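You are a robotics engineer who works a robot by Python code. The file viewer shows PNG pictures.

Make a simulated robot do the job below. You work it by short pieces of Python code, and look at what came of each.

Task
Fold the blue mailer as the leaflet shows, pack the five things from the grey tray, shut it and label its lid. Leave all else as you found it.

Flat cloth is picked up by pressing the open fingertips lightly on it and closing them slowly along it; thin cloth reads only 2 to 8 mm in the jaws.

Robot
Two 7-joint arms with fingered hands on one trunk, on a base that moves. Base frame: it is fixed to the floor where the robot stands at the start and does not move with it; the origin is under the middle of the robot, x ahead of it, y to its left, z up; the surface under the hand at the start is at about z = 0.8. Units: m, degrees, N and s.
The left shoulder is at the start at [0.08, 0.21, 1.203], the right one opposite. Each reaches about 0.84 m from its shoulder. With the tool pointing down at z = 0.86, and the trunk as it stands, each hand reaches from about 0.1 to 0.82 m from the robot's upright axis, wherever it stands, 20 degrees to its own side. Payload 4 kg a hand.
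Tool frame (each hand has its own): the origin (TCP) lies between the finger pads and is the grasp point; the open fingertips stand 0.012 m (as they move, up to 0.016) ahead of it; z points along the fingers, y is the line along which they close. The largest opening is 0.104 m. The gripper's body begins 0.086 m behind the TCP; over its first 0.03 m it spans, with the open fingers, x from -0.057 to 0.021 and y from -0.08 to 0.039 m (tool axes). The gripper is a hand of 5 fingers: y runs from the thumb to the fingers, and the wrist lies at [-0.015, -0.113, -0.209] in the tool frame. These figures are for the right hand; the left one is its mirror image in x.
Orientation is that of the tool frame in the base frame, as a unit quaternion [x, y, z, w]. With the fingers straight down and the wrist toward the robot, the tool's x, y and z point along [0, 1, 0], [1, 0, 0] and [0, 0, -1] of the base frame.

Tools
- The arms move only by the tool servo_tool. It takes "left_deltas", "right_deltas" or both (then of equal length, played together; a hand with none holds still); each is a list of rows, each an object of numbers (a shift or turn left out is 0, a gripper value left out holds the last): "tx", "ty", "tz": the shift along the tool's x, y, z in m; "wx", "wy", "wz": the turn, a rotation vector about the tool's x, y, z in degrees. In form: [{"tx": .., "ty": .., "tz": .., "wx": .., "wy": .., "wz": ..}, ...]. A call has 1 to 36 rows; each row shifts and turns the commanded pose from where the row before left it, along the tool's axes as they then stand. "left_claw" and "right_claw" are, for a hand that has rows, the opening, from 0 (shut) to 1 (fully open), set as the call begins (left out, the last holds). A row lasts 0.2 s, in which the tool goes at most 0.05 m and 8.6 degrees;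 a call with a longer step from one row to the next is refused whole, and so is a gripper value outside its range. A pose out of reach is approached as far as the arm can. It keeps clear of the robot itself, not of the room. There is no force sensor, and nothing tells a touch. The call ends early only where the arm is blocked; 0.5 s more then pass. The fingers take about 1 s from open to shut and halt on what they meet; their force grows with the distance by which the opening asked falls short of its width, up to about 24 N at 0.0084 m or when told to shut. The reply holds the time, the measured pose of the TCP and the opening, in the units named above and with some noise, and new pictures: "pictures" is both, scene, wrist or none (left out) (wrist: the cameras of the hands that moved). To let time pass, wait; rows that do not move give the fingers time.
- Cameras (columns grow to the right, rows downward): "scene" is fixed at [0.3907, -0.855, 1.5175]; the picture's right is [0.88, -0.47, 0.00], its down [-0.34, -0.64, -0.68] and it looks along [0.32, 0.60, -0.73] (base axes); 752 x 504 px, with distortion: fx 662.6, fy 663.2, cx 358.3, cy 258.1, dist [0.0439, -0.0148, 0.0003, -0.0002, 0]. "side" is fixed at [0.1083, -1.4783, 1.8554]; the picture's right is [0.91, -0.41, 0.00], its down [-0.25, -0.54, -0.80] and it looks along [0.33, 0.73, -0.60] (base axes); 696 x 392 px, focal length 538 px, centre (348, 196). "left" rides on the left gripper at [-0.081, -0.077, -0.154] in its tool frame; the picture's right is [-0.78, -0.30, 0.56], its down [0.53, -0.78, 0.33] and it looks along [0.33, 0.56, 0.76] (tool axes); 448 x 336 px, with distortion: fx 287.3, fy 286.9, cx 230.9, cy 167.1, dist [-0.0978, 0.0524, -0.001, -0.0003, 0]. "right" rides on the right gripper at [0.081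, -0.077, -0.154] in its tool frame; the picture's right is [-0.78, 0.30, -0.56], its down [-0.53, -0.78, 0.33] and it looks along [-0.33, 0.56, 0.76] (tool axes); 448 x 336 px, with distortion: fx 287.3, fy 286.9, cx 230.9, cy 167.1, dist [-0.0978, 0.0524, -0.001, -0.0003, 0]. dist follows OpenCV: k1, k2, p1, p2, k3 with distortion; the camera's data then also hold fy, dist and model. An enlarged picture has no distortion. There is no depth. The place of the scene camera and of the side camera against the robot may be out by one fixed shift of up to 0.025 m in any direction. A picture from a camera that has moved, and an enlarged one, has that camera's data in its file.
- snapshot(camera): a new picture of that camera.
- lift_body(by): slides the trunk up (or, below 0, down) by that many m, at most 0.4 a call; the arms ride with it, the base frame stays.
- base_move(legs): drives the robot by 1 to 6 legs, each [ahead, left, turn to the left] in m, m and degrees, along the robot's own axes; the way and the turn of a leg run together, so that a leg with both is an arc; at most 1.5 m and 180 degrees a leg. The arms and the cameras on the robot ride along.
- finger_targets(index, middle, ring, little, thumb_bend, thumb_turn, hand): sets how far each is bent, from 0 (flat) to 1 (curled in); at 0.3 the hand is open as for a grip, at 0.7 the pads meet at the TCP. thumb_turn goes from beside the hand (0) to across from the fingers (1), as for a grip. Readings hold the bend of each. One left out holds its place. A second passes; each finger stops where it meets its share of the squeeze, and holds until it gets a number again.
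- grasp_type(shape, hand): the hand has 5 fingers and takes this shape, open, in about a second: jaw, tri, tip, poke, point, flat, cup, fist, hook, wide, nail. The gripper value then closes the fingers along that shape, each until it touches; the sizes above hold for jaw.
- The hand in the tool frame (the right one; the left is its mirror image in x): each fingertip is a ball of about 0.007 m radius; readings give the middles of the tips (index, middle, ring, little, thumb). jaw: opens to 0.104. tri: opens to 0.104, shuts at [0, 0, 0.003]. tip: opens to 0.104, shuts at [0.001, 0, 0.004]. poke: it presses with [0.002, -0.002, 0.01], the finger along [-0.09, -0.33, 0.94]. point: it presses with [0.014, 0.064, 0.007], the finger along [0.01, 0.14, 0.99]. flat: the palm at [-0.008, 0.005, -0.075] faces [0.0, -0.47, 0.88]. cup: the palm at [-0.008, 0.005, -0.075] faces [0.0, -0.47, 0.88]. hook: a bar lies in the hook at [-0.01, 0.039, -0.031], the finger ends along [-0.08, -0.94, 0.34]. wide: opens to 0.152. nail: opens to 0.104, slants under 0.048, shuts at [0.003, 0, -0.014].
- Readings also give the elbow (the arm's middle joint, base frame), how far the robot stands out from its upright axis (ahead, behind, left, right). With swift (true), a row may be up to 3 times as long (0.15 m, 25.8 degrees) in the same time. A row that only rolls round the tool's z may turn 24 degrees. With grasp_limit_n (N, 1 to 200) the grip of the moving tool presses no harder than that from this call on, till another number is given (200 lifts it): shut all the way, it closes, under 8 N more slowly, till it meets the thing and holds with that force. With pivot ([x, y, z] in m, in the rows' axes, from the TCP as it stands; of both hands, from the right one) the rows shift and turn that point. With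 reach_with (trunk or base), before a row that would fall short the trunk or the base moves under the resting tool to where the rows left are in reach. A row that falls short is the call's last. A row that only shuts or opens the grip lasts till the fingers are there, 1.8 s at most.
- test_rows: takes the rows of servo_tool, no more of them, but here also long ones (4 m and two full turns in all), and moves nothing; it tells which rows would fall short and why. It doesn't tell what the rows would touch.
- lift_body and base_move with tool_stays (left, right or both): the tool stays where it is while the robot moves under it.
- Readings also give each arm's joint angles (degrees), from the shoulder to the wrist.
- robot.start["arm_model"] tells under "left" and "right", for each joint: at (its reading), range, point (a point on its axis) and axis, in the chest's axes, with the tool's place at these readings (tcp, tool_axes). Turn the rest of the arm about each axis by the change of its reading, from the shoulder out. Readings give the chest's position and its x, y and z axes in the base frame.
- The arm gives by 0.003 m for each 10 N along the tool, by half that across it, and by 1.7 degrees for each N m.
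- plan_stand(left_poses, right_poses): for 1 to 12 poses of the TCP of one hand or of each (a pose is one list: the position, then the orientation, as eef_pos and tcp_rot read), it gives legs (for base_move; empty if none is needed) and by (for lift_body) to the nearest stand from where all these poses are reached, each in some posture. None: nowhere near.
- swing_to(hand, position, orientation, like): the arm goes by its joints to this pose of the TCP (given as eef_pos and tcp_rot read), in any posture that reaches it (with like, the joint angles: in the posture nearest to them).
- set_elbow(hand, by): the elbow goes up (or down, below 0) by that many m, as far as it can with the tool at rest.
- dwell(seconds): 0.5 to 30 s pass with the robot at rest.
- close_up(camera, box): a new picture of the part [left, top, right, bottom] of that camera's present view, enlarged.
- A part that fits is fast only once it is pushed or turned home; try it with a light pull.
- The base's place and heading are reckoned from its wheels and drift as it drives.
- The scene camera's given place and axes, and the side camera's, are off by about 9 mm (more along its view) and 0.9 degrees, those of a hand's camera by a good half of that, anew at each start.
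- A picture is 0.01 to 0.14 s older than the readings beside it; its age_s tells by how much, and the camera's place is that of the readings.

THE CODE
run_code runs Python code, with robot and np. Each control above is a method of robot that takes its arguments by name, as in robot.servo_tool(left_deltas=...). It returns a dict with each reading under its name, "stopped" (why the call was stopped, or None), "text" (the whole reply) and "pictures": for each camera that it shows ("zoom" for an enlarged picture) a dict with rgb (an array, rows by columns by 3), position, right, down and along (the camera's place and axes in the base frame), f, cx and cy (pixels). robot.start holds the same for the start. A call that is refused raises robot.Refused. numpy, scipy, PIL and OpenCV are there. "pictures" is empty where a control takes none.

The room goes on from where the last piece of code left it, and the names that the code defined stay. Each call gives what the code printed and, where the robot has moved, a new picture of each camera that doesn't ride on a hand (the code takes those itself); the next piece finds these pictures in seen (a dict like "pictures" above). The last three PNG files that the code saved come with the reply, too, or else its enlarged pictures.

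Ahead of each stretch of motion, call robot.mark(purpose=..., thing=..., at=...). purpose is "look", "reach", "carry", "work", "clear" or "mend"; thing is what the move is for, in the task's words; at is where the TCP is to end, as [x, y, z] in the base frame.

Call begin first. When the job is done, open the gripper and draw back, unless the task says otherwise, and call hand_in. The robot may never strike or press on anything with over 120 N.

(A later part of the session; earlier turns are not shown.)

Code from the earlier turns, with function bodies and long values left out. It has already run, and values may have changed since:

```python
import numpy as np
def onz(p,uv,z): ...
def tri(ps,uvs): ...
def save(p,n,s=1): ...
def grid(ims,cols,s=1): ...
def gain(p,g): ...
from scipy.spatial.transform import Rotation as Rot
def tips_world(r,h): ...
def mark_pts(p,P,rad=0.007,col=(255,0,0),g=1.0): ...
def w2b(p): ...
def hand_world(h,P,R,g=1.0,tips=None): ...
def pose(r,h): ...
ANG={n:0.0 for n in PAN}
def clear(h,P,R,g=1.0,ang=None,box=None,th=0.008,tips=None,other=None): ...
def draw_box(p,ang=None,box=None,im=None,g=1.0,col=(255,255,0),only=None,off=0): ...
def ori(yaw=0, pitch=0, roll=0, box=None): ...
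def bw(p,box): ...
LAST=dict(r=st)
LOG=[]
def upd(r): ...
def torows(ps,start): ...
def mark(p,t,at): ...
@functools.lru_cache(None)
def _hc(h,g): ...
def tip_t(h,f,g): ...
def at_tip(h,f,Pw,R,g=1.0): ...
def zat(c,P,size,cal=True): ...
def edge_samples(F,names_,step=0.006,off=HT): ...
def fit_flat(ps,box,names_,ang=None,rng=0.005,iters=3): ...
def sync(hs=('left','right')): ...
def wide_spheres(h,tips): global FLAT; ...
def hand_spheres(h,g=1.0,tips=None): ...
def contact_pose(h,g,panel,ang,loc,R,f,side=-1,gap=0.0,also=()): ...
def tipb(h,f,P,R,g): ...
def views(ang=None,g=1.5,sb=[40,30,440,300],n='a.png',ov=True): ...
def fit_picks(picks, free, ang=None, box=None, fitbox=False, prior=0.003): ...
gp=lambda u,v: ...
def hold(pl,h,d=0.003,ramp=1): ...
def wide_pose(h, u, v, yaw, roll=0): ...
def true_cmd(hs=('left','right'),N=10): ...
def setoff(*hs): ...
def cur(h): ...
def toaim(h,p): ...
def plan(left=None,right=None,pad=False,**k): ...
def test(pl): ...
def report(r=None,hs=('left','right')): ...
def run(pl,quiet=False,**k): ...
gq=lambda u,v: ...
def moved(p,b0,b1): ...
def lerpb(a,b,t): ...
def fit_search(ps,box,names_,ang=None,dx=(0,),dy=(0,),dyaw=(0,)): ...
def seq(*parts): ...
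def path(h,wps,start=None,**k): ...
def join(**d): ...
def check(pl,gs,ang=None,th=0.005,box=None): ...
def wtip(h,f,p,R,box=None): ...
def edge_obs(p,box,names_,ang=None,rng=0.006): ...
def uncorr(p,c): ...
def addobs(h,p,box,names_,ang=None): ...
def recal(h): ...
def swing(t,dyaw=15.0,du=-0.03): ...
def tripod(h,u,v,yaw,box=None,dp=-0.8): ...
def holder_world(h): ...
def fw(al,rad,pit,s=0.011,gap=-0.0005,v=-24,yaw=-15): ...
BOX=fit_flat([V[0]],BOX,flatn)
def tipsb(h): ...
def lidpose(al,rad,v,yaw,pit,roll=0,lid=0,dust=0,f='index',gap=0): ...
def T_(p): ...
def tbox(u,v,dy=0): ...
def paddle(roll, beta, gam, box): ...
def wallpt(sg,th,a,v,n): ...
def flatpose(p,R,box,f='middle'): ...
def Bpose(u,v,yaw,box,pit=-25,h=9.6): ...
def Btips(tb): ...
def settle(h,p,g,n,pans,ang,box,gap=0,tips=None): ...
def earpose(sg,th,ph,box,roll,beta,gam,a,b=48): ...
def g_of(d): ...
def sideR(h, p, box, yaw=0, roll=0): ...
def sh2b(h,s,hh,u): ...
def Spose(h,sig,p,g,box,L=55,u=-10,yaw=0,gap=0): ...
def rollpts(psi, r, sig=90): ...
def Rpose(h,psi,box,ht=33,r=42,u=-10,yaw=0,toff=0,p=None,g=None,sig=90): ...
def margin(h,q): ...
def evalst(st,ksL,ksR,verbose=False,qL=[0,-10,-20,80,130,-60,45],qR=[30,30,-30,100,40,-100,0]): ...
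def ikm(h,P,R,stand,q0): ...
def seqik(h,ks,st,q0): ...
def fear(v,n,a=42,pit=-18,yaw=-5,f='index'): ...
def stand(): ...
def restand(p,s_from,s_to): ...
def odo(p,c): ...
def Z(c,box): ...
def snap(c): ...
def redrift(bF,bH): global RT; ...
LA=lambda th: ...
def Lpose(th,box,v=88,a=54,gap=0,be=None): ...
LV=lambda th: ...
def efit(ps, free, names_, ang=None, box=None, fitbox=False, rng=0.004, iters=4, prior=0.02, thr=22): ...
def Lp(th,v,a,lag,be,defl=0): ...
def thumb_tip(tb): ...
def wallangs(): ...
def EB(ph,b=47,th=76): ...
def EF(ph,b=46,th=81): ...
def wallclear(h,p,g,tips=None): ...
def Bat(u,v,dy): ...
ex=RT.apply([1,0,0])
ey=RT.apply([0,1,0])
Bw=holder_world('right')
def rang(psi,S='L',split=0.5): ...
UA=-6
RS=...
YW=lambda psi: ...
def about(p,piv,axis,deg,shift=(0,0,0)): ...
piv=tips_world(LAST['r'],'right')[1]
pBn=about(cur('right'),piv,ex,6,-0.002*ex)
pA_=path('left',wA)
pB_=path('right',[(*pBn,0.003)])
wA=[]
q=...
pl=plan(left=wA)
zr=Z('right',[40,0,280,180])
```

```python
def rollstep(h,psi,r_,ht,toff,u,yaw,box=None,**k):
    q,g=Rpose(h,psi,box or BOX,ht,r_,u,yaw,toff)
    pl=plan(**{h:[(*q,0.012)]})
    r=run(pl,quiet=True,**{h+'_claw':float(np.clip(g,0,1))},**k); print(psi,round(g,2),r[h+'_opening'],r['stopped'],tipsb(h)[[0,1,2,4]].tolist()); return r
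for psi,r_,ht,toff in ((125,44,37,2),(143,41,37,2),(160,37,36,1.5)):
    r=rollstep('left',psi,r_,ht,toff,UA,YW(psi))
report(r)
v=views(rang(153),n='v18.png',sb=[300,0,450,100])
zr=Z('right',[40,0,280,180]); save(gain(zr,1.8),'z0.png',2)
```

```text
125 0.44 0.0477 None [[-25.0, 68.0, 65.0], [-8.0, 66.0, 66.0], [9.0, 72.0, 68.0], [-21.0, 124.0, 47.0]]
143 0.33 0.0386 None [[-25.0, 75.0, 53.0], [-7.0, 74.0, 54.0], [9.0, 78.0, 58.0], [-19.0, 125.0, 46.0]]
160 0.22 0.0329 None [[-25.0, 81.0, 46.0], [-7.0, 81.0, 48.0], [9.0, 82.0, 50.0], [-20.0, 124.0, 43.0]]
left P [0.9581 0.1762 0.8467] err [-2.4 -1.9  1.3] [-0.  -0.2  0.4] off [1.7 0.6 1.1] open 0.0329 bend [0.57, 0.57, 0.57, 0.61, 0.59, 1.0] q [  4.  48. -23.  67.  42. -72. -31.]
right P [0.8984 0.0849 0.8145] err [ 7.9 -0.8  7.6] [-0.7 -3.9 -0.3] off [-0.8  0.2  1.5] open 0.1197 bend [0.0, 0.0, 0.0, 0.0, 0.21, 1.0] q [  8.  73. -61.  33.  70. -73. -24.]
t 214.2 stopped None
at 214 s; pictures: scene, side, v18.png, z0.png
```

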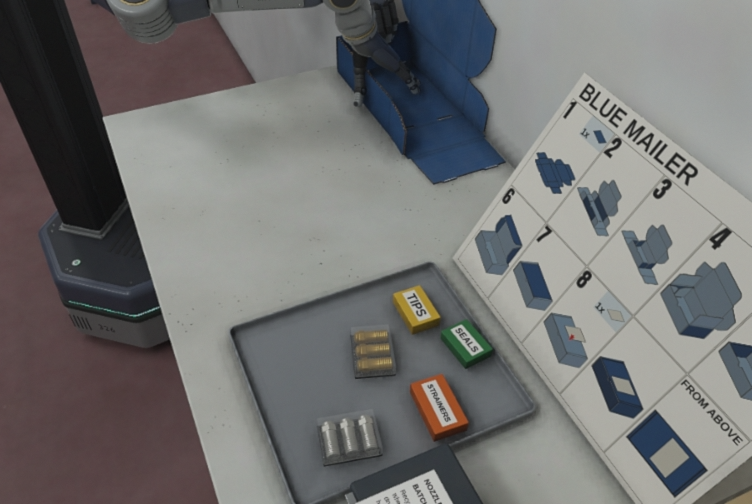

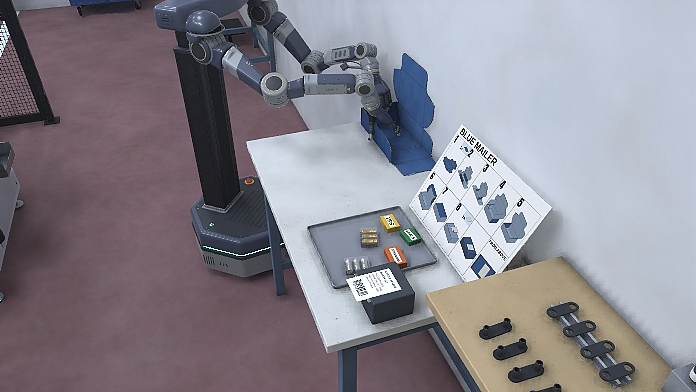

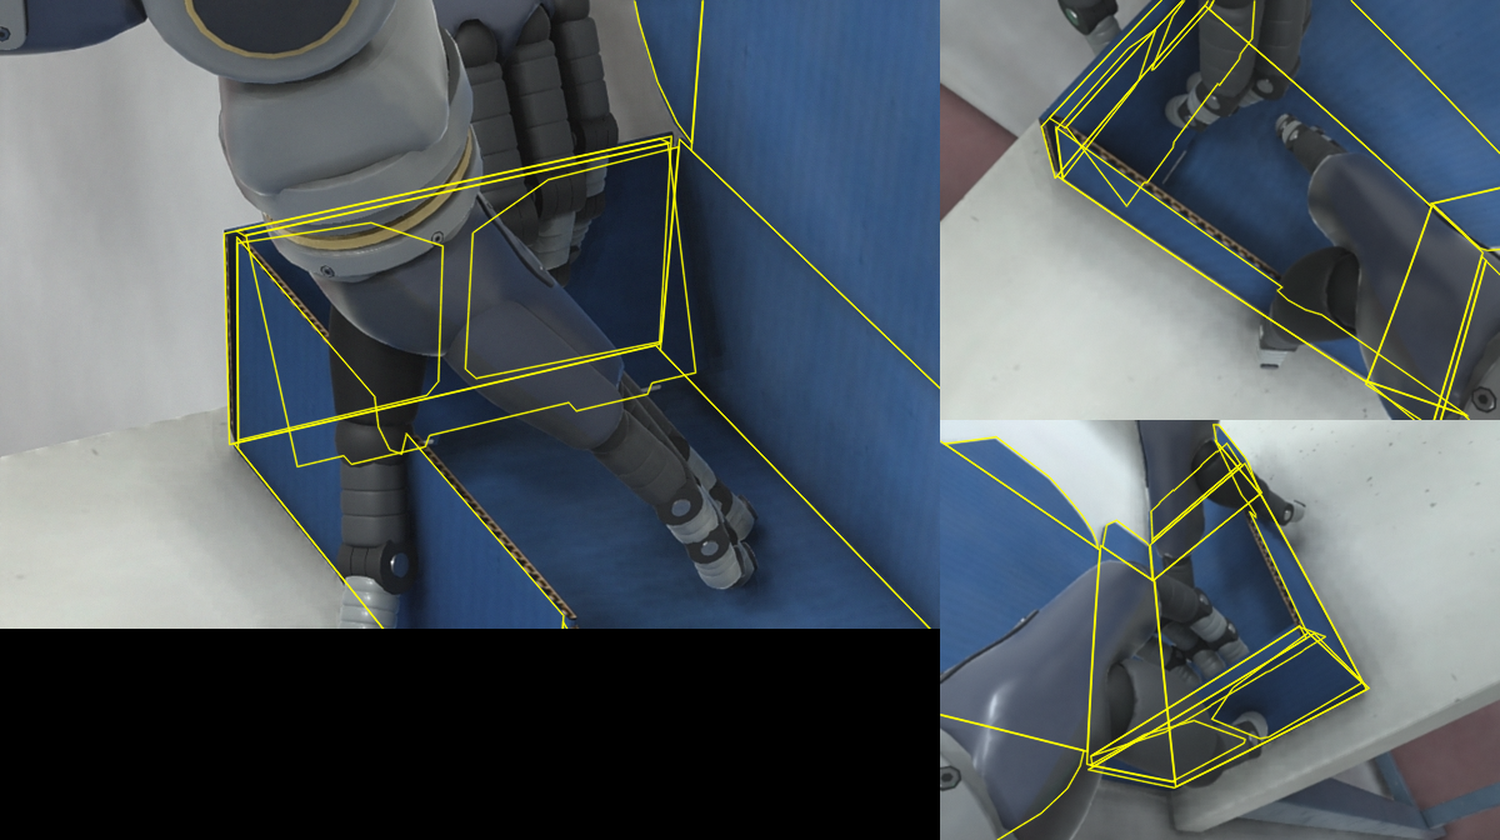

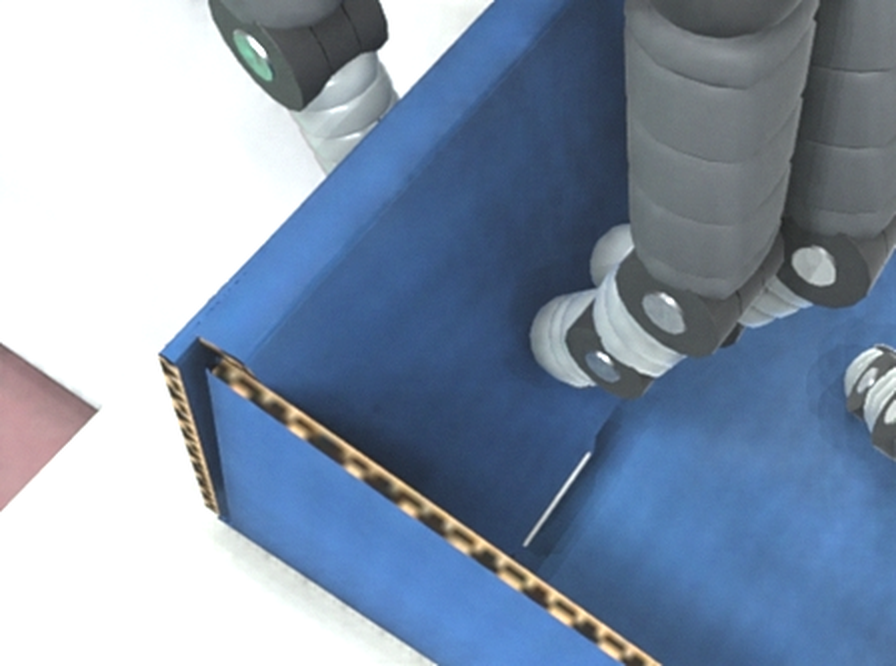

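```python
Rv=sideR('left',0,BOX,0)
pl=plan(left=[(bw([-16,111,33],BOX),Rv,0.008)]); r=run(pl,quiet=True,left_claw=0.09); print(r['left_opening'],tipsb('left').tolist())
pl=plan(left=[(bw([-16,112.5,30],BOX),Rv,0.002)]); r=run(pl,left_claw=0.0); print(tipsb('left').tolist())
r=upd(robot.dwell(seconds=0.5)); print(r['text'])
v=views(rang(180),n='v19.png',sb=[300,0,450,100])
zr=Z('right',[40,0,280,180]); save(gain(zr,1.8),'z0.png',2)
```

```text
0.0232 [[-24.0, 95.0, 33.0], [-6.0, 94.0, 34.0], [10.0, 91.0, 35.0], [26.0, 94.0, 48.0], [-19.0, 122.0, 35.0]]
left P [0.9608 0.1855 0.835 ] err [-1.1  2.5  5. ] [-0.3  0.   0.5] off [1.7 0.6 1.1] open 0.0133 bend [0.68, 0.67, 0.65, 0.68, 0.66, 1.0] q [  3.  52. -25.  61.  39. -76. -29.]
right P [0.8983 0.0851 0.8147] err [ 7.8 -0.6  7.8] [-0.8 -3.8 -0.4] off [-0.8  0.2  1.5] open 0.1196 bend [0.0, 0.0, 0.0, 0.0, 0.21, 1.0] q [  8.  73. -61.  32.  70. -73. -24.]
t 216.5 stopped None
[[-23.0, 104.0, 32.0], [-6.0, 103.0, 32.0], [11.0, 100.0, 36.0], [26.0, 102.0, 48.0], [-18.0, 122.0, 34.0]]
t: 217.0
left_eef_pos: [0.9608, 0.1855, 0.8348]
left_tcp_rot: [0.999, -0.039, 0.0, 0.003]
left_opening: 0.0134
left_shape: jaw
left_bend: [0.69, 0.68, 0.67, 0.68, 0.66, 1.0]
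left_fingertips: [[-0.0057, 0.0112, 0.0031], [0.011, 0.0122, 0.0015], [0.0271, 0.0135, -0.0004], [0.043, 0.0134, -0.0127], [-0.0009, -0.0073, 0.0014]]
left_joint angles: [2.9, 52.0, -25.3, 61.1, 39.0, -76.4, -29.1]
left_elbow: [0.8728, 0.551, 0.9268]
right_eef_pos: [0.8984, 0.085, 0.8147]
right_tcp_rot: [0.704, 0.696, -0.063, -0.13]
right_opening: 0.1196
right_shape: fingers
right_bend: [0.0, 0.0, 0.0, 0.0, 0.21, 1.0]
right_fingertips: [[0.0121, 0.0985, -0.0278], [-0.0124, 0.1113, -0.0249], [-0.0326, 0.0979, -0.0242], [-0.053, 0.075, -0.0375], [-0.0361, -0.025, -0.0032]]
right_joint angles: [7.8, 73.3, -60.9, 32.2, 70.2, -72.8, -23.9]
right_elbow: [0.5664, 0.1568, 1.0303]
trunk travel left (down, up): [-0.503, 0.337]
robot x, y, heading: [0.4972, 0.6, -43.9]
stands out: [0.757, 0.27, 0.295, 0.339]
chest position: [0.4925, 0.5981, 1.1265]
chest axes: [[0.7165, -0.6976, 0.0006], [0.6976, 0.7165, -0.0005], [-0.0001, 0.0007, 1.0]]
at 217 s; pictures: scene, side, v19.png, z0.png
```

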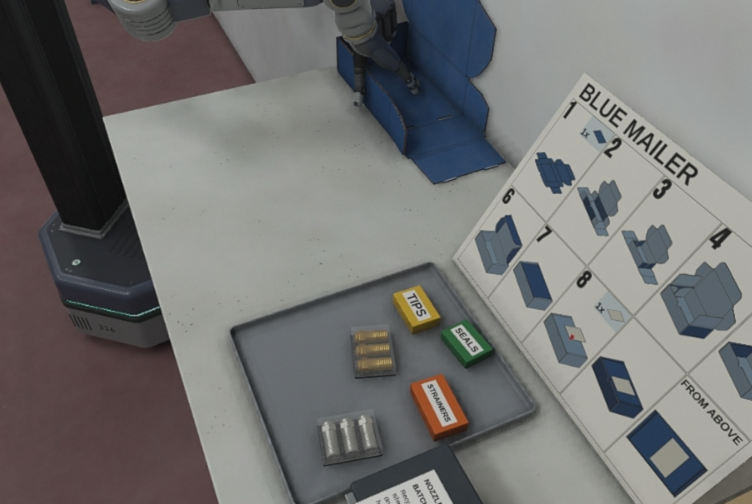

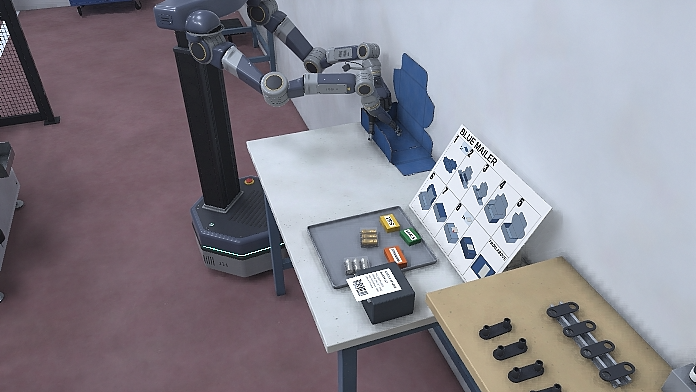

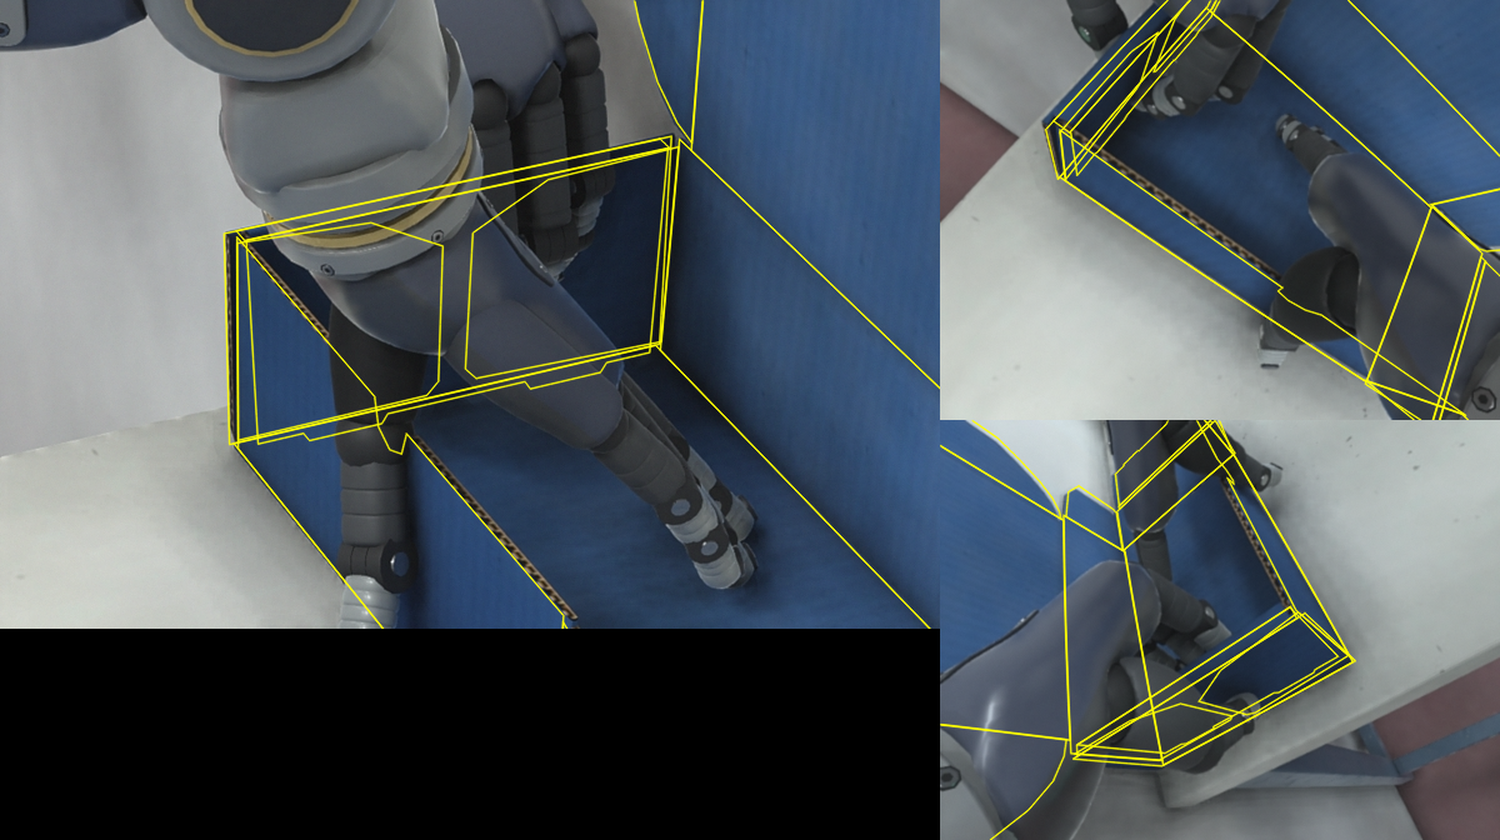

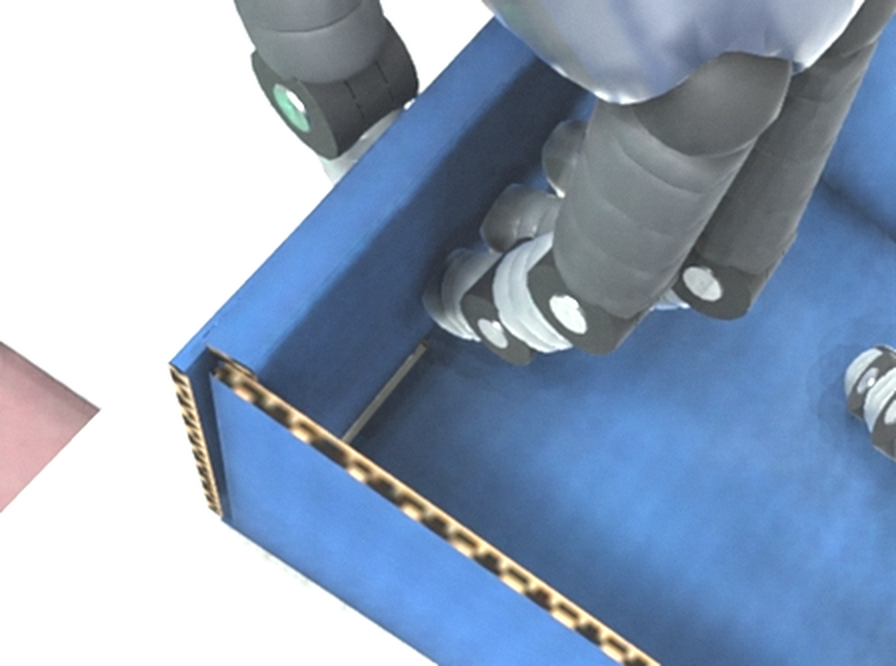

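```python
print(set(k for l in LOG for k in l))
P,R=cur('left')
pl=plan(left=[(P-[0,0,0.007],R,0.004)]); r=run(pl); print([l for l in r['text'].split('\n') if not l.startswith(('left','right'))])
za=Z('right',[90,40,210,130])
pl=plan(left=[(P+[0,0,0.001],R,0.008)]); r=run(pl,left_claw=0.22); r=upd(robot.dwell(seconds=0.5)); print(r['left_opening'],tipsb('left').tolist())
zb=Z('right',[90,40,210,130])
save(grid([gain(za,2),gain(zb,2)],2),'z0.png',1.7)
save(gain(Z('scene',[335,10,425,90]),2.2),'z1.png',1.3)
```

```text
{'chest position', 'left_opening', 'left_eef_pos', 'right_joint angles', 'right_fingertips', 'stands out', 'chest axes', 'robot x, y, heading', 'left_elbow', 'trunk travel left (down, up)', 'left_joint angles', 'left_tcp_rot', 'right_tcp_rot', 'left_shape', 'left_bend', 't', 'right_elbow', 'right_shape', 'left_fingertips', 'right_bend', "left joints allow a turn about the tool's z of", "right joints allow a turn about the tool's z of", 'right_eef_pos', 'stopped', 'right_opening'}
left P [0.9605 0.1841 0.834 ] err [-1.4  1.1 11. ] [-0.6  0.   0.4] off [1.7 0.6 1.1] open 0.0136 bend [0.69, 0.68, 0.67, 0.68, 0.66, 1.0] q [  3.  52. -25.  61.  39. -76. -29.]
right P [0.8982 0.0852 0.8148] err [ 7.7 -0.5  7.9] [-0.8 -3.6 -0.2] off [-0.8  0.2  1.5] open 0.1196 bend [0.0, 0.0, 0.0, 0.0, 0.21, 1.0] q [  8.  73. -61.  32.  70. -73. -24.]
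t 217.8 stopped None
['t: 217.8', 'trunk travel left (down, up): [-0.503, 0.337]', 'robot x, y, heading: [0.4972, 0.6, -43.9]', 'stands out: [0.756, 0.27, 0.295, 0.338]', 'chest position: [0.492, 0.5986, 1.1266]', 'chest axes: [[0.7166, -0.6975, 0.0013], [0.6975, 0.7166, -0.0005], [-0.0006, 0.0013, 1.0]]']
left P [0.9588 0.1826 0.8309] err [-3.1 -0.4 -0.1] [0.  0.1 0.4] off [1.7 0.6 1.1] open 0.0224 bend [0.64, 0.64, 0.64, 0.64, 0.62, 1.0] q [  3.  52. -25.  61.  39. -76. -29.]
right P [0.8986 0.0846 0.8147] err [ 8.1 -1.1  7.8] [-0.8 -3.8 -0.2] off [-0.8  0.2  1.5] open 0.1196 bend [0.0, 0.0, 0.0, 0.0, 0.21, 1.0] q [  8.  73. -61.  33.  70. -73. -24.]
t 218.7 stopped None
0.0229 [[-25.0, 95.0, 28.0], [-9.0, 95.0, 29.0], [9.0, 96.0, 32.0], [25.0, 95.0, 43.0], [-20.0, 123.0, 29.0]]
at 219 s; pictures: scene, side, z0.png, z1.png
```

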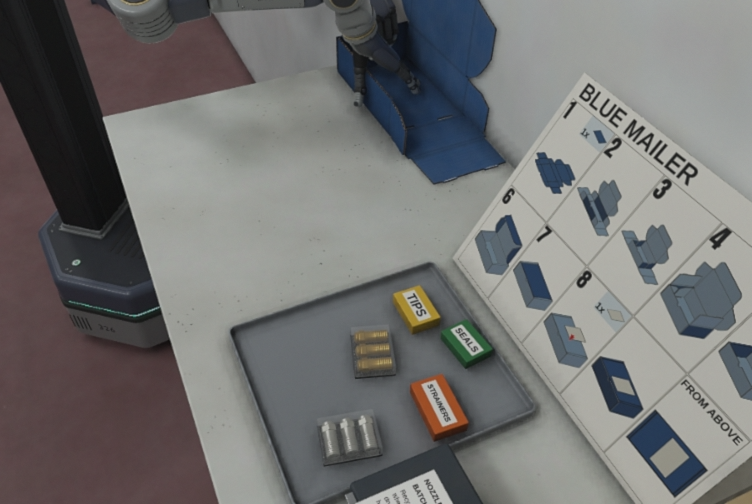

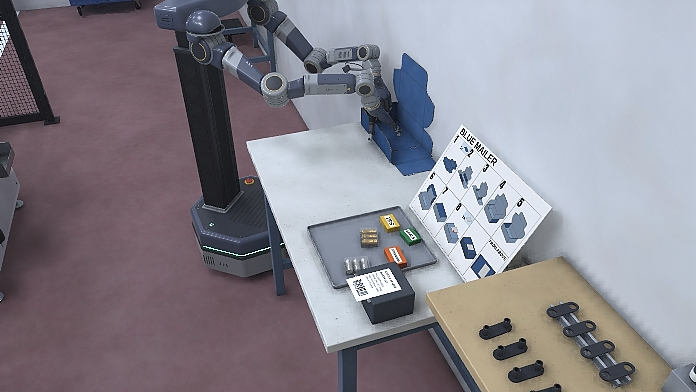

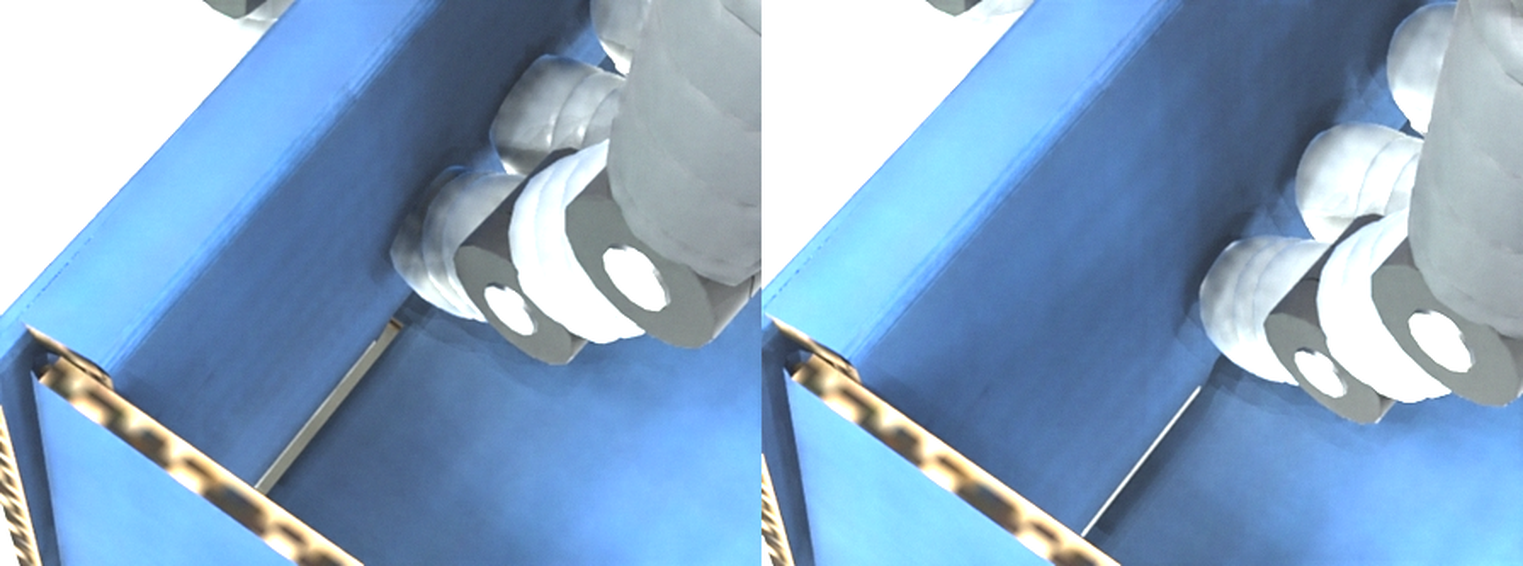

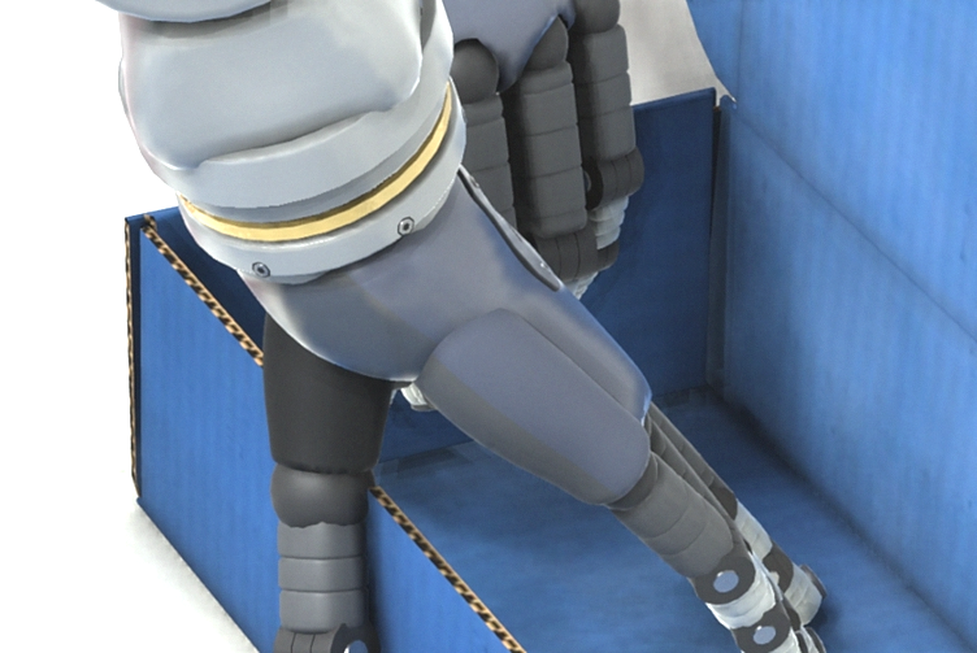

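```python
ANG.update(sideL=90,stripL=68,innerL=110)
def Bpress(u,v,hh,yaw,pit,roll=0,h='right'):
    R=ori(yaw,pit,roll); return wtip(h,'middle',[u,v,hh],R),R
Aw=hand_world('left',*pose(LAST['r'],'left'),0.05)
for yaw,pit,u in ((0,-43,-58),(0,-35,-58),(15,-40,-58),(30,-40,-58),(-15,-40,-58)):
    p=Bpress(u,110,84,yaw,pit); W,L=hand_world('right',*p,'wide'); print(yaw,pit,clear('right',*p,'wide',th=0.01,other=Aw),np.round(w2b(p[0]+p[1].apply([-0.015,-0.113,-0.209]))*1000))
    evalst(stand(),[],[p],True,qR=LAST['r']['right_joint angles'])
```

```text
0 -43 ['earFL:middle 8', 'sideL:middle 5', 'stripL:middle 1', 'innerL:middle 2', 'HAND:middle-palm 12'] [-97. 106. 372.]
right [  7.  99. -97.  54. 102. -96.   7.] 0.0 elbow [-63. 187. 378.] w6 [232. 246. 375.]
0 -35 ['earFL:middle 8', 'sideL:middle 5', 'stripL:middle 1', 'innerL:middle 2', 'HAND:middle-palm 16'] [-137.  106.  363.]
right [ 15.  96. -91.  67.  95. -90.  13.] 0.0 elbow [-96. 159. 359.] w6 [192. 246. 367.]
15 -40 ['earFL:middle 8', 'sideL:middle 5', 'stripL:middle 1', 'innerL:middle 2', 'HAND:middle-palm 14'] [-109.   92.  369.]
right [ 10.  97. -92.  56.  96. -95.  -8.] 0.0 elbow [-75. 174. 362.] w6 [220. 232. 373.]
30 -40 ['earFL:middle 8', 'sideL:middle 5', 'stripL:middle 1', 'innerL:middle 2', 'HAND:ring_nail-index 10'] [-103.   80.  369.]
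right [  9.  96. -92.  52.  95. -95. -26.] 0.0 elbow [-71. 177. 362.] w6 [226. 219. 373.]
-15 -40 ['earFL:middle 8', 'sideL:middle 5', 'stripL:middle 1', 'innerL:middle 2', 'HAND:middle-palm 14'] [-111.  120.  369.]
right [  9.  97. -92.  60.  99. -94.  27.] 0.0 elbow [-71. 178. 367.] w6 [218. 260. 373.]
at 219 s; pictures: none, as the robot has not moved
```

```python
P,R=cur('right'); Pm,Rm=pose(LAST['r'],'right')
pH=Bpress(-58,110,93,0,-38)
wB=[(P+[0,0,0.035]-0.008*ex,R,0.02),Bpress(-5,8,92,0,-26,3),Bpress(-55,60,108,0,-34),(*Bpress(-58,106,102,0,-38),0.025),(*pH,0.01)]
pl=plan(right=wB); check(pl,dict(left=0.05,right='wide'),th=0.008); ok=test(pl)
```

```text
0 L ['earFL:thumb 1', 'earBL:ring 2', 'sideL:thumb -1', 'stripL:little 8', 'innerL:index -4'] R ['base:middle -2', 'TABLE:middle 1', 'HAND:index-middle 29']
1 L ['earFL:thumb 1', 'earBL:ring 2', 'sideL:thumb -1', 'stripL:little 8', 'innerL:index -4'] R ['HAND:index-middle 26']
2 L ['earFL:thumb 1', 'earBL:ring 2', 'sideL:thumb -1', 'stripL:little 8', 'innerL:index -4'] R ['HAND:index-middle 25']
3 L ['earFL:thumb 1', 'earBL:ring 2', 'sideL:thumb -1', 'stripL:little 8', 'innerL:index -4'] R ['HAND:index-middle 26']
5 L ['earFL:thumb 1', 'earBL:ring 2', 'sideL:thumb -1', 'stripL:little 8', 'innerL:index -4'] R ['HAND:index_nail-index 16']
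6 L ['earFL:thumb 1', 'earBL:ring 2', 'sideL:thumb -1', 'stripL:little 8', 'innerL:index -4'] R ['HAND:index_nail-palm 16']
7 L ['earFL:thumb 1', 'earBL:ring 2', 'sideL:thumb -1', 'stripL:little 8', 'innerL:index -4'] R ['HAND:middle_nail-palm 9']
8 L ['earFL:thumb 1', 'earBL:ring 2', 'sideL:thumb -1', 'stripL:little 8', 'innerL:index -4'] R ['HAND:middle-palm 13']
9 L ['earFL:thumb 1', 'earBL:ring 2', 'sideL:thumb -1', 'stripL:little 8', 'innerL:index -4'] R ['HAND:middle-palm 16']
test: 10 rows; every row is in reach
at 219 s; pictures: scene, side
```

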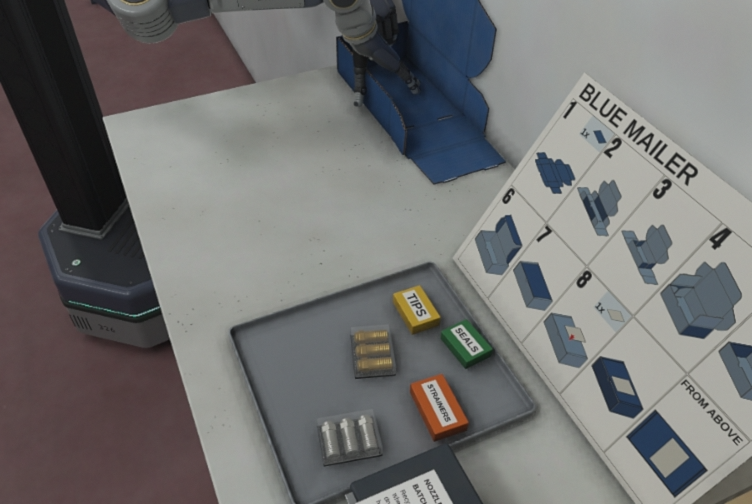

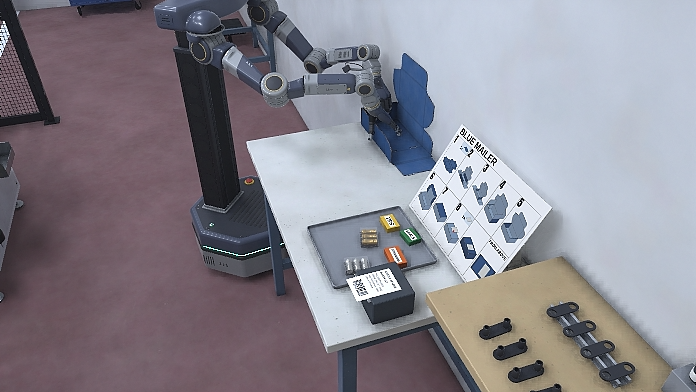

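```python
P,R=cur('left'); mark('work','left inner wall of the blue mailer',P)
r=run(plan(left=[(P+[0,0,0.0005],R)]),quiet=True,left_claw=0.0,grasp_limit_n=8); print(r['left_opening'],tipsb('left').tolist())
P,R=cur('right'); pH=Bpress(-60,110,92,0,-38)
wB=[(P+[0,0,0.035]-0.008*ex,R,0.02),Bpress(-8,8,92,0,-26,3),Bpress(-60,60,102,0,-34),(*Bpress(-61,104,97,0,-38),0.025),(*pH,0.01)]
pl=plan(right=wB); mark('reach','top of the left inner wall',pH[0]); r=run(pl); setoff('right'); print(tipsb('right').tolist(),r['right_fingertips'])
z1=Z('scene',[315,0,385,50]); z2=Z('right',[200,40,340,145]); z3=Z('left',[200,90,340,195])
save(draw_box(z1,g=1.8,only=['sideL','stripL','innerL','front']),'z0.png',1.2); save(grid([draw_box(z2,g=1.8,only=['sideL','stripL','innerL','front']),draw_box(z3,g=1.8,only=['sideL','stripL','innerL','front'])],2),'z1.png',1.7)
```

```text
0.0149 [[-25.0, 101.0, 28.0], [-9.0, 98.0, 29.0], [9.0, 100.0, 32.0], [24.0, 100.0, 44.0], [-20.0, 123.0, 30.0]]
left P [0.96   0.1833 0.8327] err [-1.9  0.3  1.2] [0.1 0.1 0.1] off [1.7 0.6 1.1] open 0.0116 bend [0.67, 0.66, 0.66, 0.68, 0.67, 1.0] q [  3.  52. -25.  61.  39. -76. -29.]
right P [0.8203 0.2029 0.9396] err [ 4.5 -1.4 -1.3] [ 0.2 -0.1 -0.2] off [-0.8  0.2  1.5] open 0.1177 bend [0.0, 0.0, 0.0, 0.0, 0.32, 1.0] q [   9.   84.  -69.   61.   75. -106.   10.]
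t 223.6 stopped None
[[-64.0, 132.0, 101.0], [-63.0, 110.0, 89.0], [-67.0, 87.0, 98.0], [-77.0, 67.0, 123.0], [-173.0, 83.0, 156.0]] [[0.0121, 0.0985, -0.0278], [-0.0096, 0.1062, -0.019], [-0.0325, 0.0985, -0.0238], [-0.053, 0.075, -0.0375], [-0.0376, -0.0214, -0.0039]]
at 224 s; pictures: scene, side, z0.png, z1.png
```

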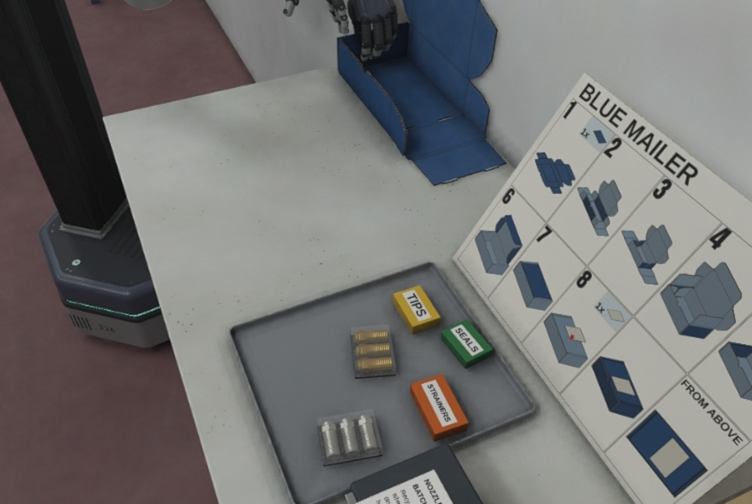

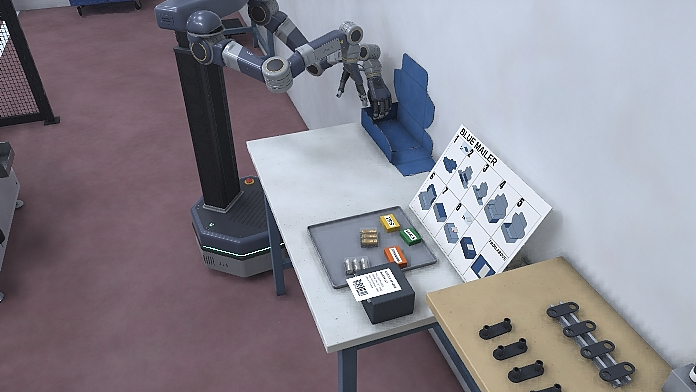

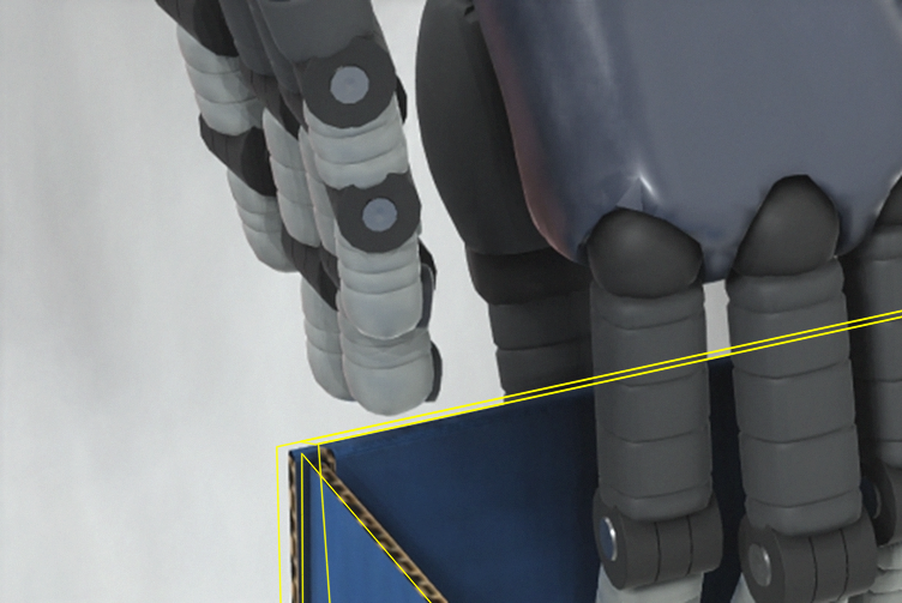

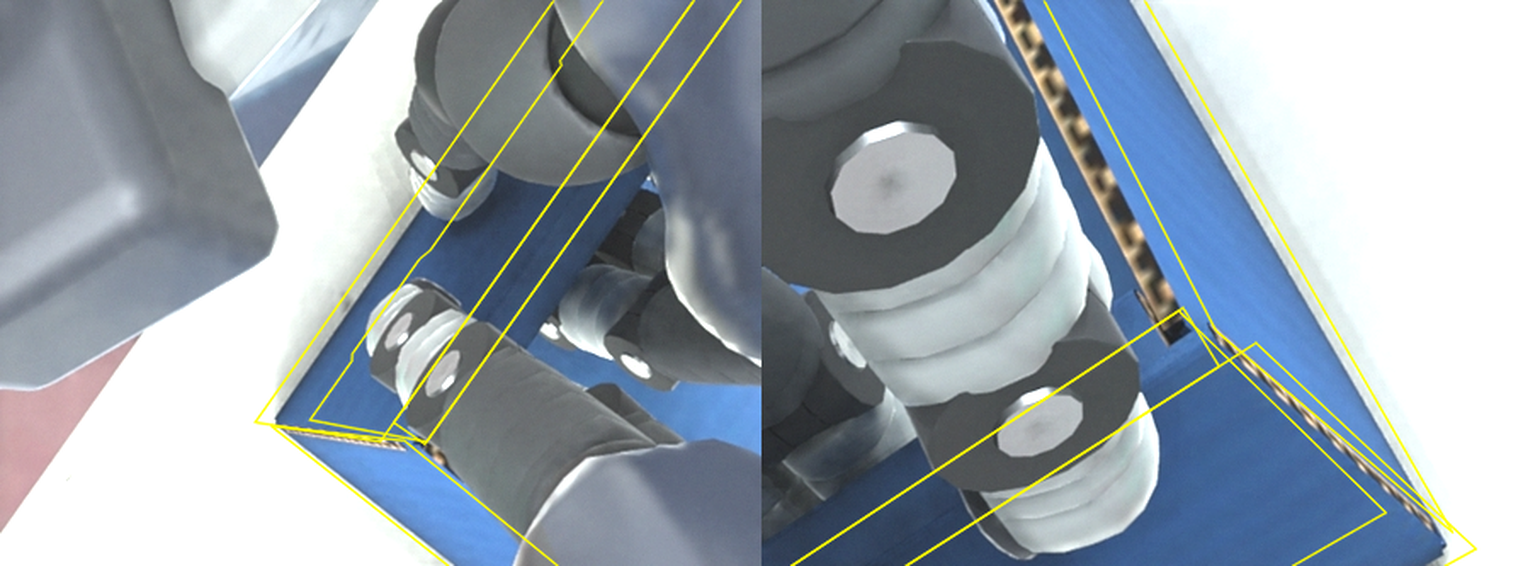

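```python
def tb_(ps,uvs):
    o=tri(ps,[np.array(u,float) for u in uvs]); X=o[0] if isinstance(o,tuple) else o; return np.round(w2b(X)*1000,1),(o[1:] if isinstance(o,tuple) else '')
print('bottom',tb_([z2,z3],[(276/1.7,416/1.7),((1447-762)/1.7,548/1.7)]), w2b(onz(z2,np.array([276,416])/1.7,0.8012))*1000, w2b(onz(z3,np.array([685,548])/1.7,0.8012))*1000)
print('top',tb_([z1,z2,z3],[(289/1.2,452/1.2),(404/1.7,448/1.7),((1212-762)/1.7,325/1.7)]))
ps_fix=[Z('scene',[300,0,520,190]),Z('side',[340,45,460,185])]
bF=fit_search(ps_fix,BOX,['sideR','stripR','innerR'],dx=(0,),dy=(-0.003,0)); print(np.round(w2b(bF['c'])*1000,1),bF['yaw']-BOX['yaw'])
TR_=tips_world(LAST['r'],'right'); z4=Z('side',[345,85,395,120])
save(mark_pts(z1,TR_,g=1.8),'z0.png',1.2); save(mark_pts(z4,TR_,g=1.4),'z1.png',1.2)
```

```text
bottom (array([-70.8, 110.1,  -7.2]), ([0.0005717063692065675, 0.000571706369206664],)) [[-71.6655 112.2989   1.2   ]] [[-72.417  113.6341   1.2   ]]
top (array([-73.9, 111.8,  73. ]), ([0.000975675560810558, 0.0004052683797330698, 0.0010404580676407118],))
fit n 42 med res mm 0.31 {'c': array([0.9685, 0.0656, 0.8   ]), 'yaw': np.float64(-4.687612123518034)}

[ 0.7 -3.9  0. ] 0.26047458072920904
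at 224 s; pictures: z0.png, z1.png
```

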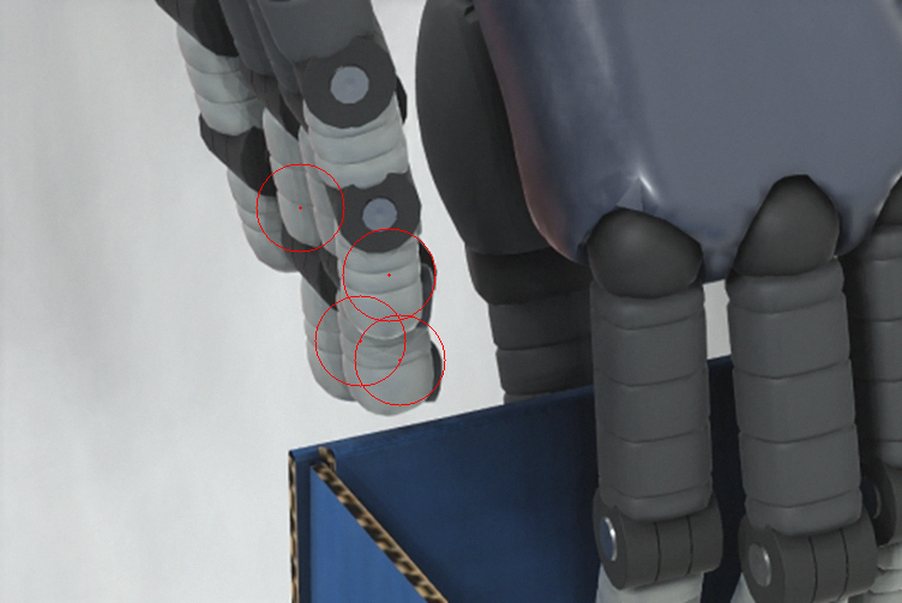

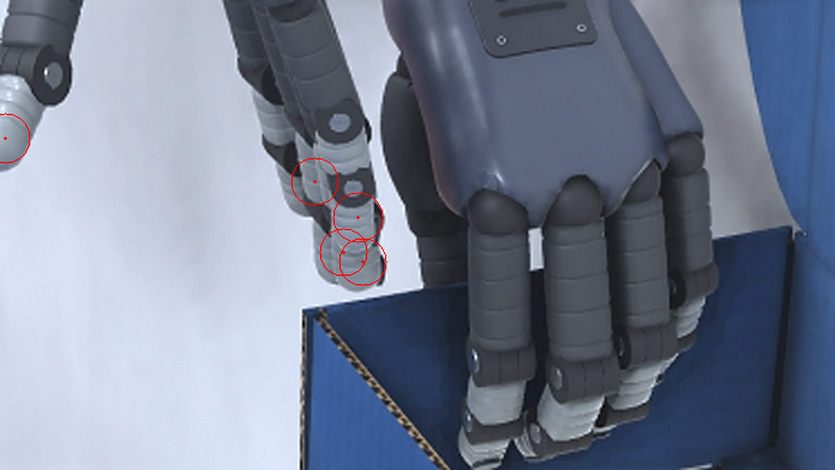

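```python
BOX['c']=bw([0.8,-4.2,0],BOX); BOX['yaw']+=0.26
z3=Z('left',[150,90,350,240]); z2=Z('right',[200,40,340,145])
TL_=tips_world(LAST['r'],'left')
def ovl(p,names_,g=1.6,ang=None):
    im=mark_pts(p,np.r_[TR_,TL_],g=g); im=im['rgb'] if isinstance(im,dict) else im
    return draw_box(p,ang,im=np.ascontiguousarray(im),only=names_)
save(ovl(z3,['sideL','stripL','front']),'z0.png',2); save(ovl(z2,['sideL','stripL','front']),'z1.png',2); print(tipsb('right').tolist(),tipsb('left').tolist())
```

```text
[[-64.0, 137.0, 101.0], [-64.0, 115.0, 89.0], [-67.0, 92.0, 98.0], [-77.0, 71.0, 123.0], [-174.0, 87.0, 156.0]] [[-24.0, 104.0, 30.0], [-8.0, 104.0, 30.0], [9.0, 104.0, 33.0], [25.0, 104.0, 44.0], [-19.0, 126.0, 30.0]]
at 224 s; pictures: z0.png, z1.png
```

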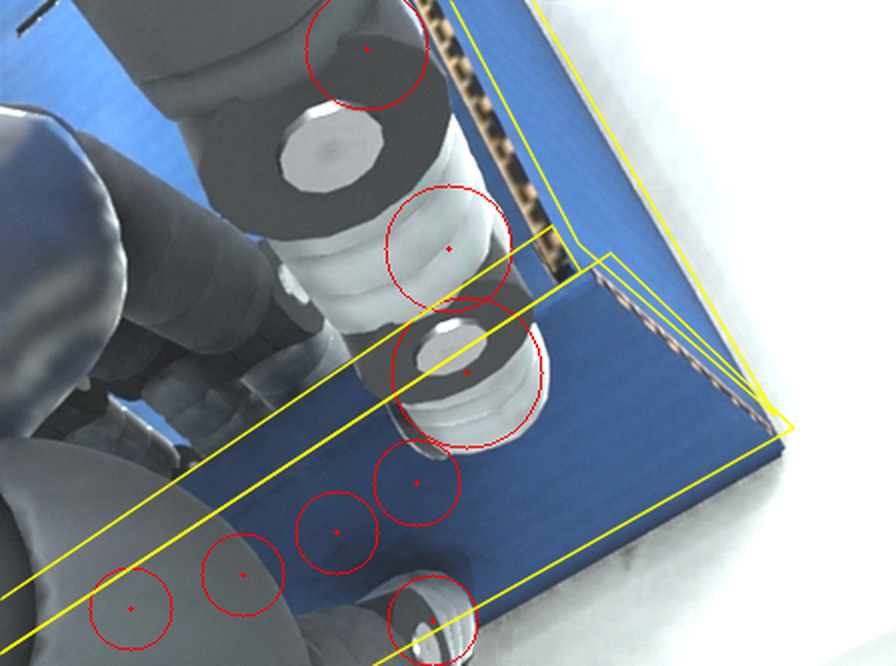

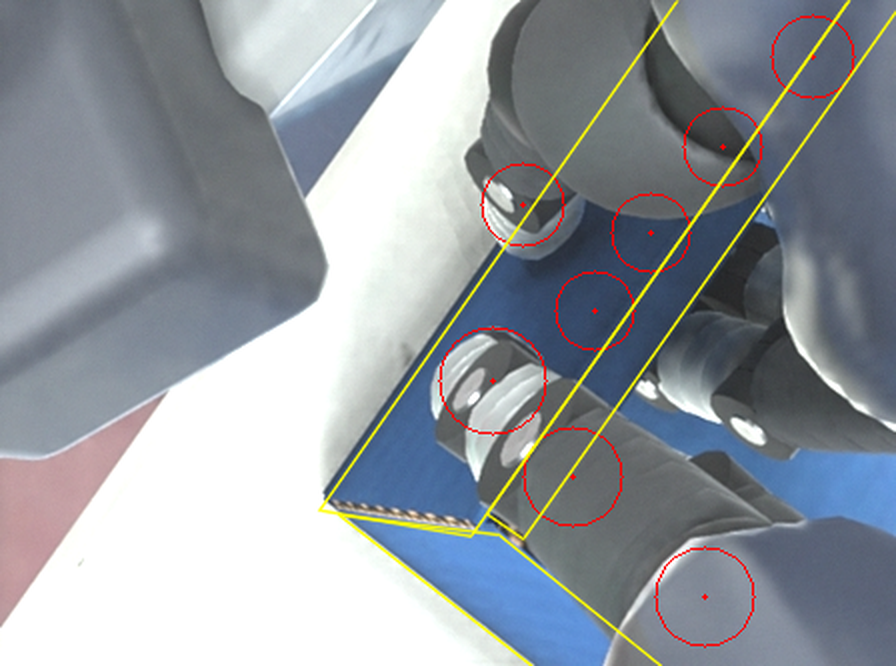

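```python
wB=[(*Bpress(-60,110,87,0,-38),0.006),(*Bpress(-60,110,81,0,-38),0.006),(*Bpress(-61,110,70,0,-38),0.005)]
pl=plan(right=wB); mark('work','top of the left inner wall',wB[-1][0]); r=run(pl); print(tipsb('right').tolist())
za=Z('scene',[330,15,420,75]); zc=Z('left',[150,90,350,240])
P,R=cur('left'); r=run(plan(left=[(P,R)]),quiet=True,left_claw=0.0,grasp_limit_n=16); print(r['left_opening'],tipsb('left').tolist(),tipsb('right')[1])
zb=Z('scene',[330,15,420,75])
save(grid([gain(za,2.2),gain(zb,2.2)],2),'z0.png'); save(gain(zc,1.6),'z1.png',2)
```

```text
left P [0.9604 0.1829 0.8314] err [-1.5 -0.1 -0.1] [0.2 0.1 0.1] off [1.7 0.6 1.1] open 0.0117 bend [0.66, 0.66, 0.66, 0.67, 0.67, 1.0] q [  3.  52. -25.  61.  39. -76. -29.]
right P [0.8209 0.1982 0.9263] err [-1.6  0.9  5.9] [-0.7 -2.3  0.3] off [ 3.7 -1.2  0.2] open 0.1177 bend [0.0, 0.0, 0.0, 0.0, 0.32, 1.0] q [  10.   83.  -69.   62.   73. -103.    9.]
t 225.1 stopped None
[[-62.0, 133.0, 91.0], [-60.0, 110.0, 80.0], [-64.0, 88.0, 89.0], [-75.0, 68.0, 114.0], [-173.0, 83.0, 142.0]]
0.0103 [[-22.0, 105.0, 27.0], [-7.0, 104.0, 28.0], [10.0, 104.0, 32.0], [25.0, 104.0, 43.0], [-18.0, 124.0, 30.0]] [-58. 108.  80.]
at 226 s; pictures: scene, side, z0.png, z1.png
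```

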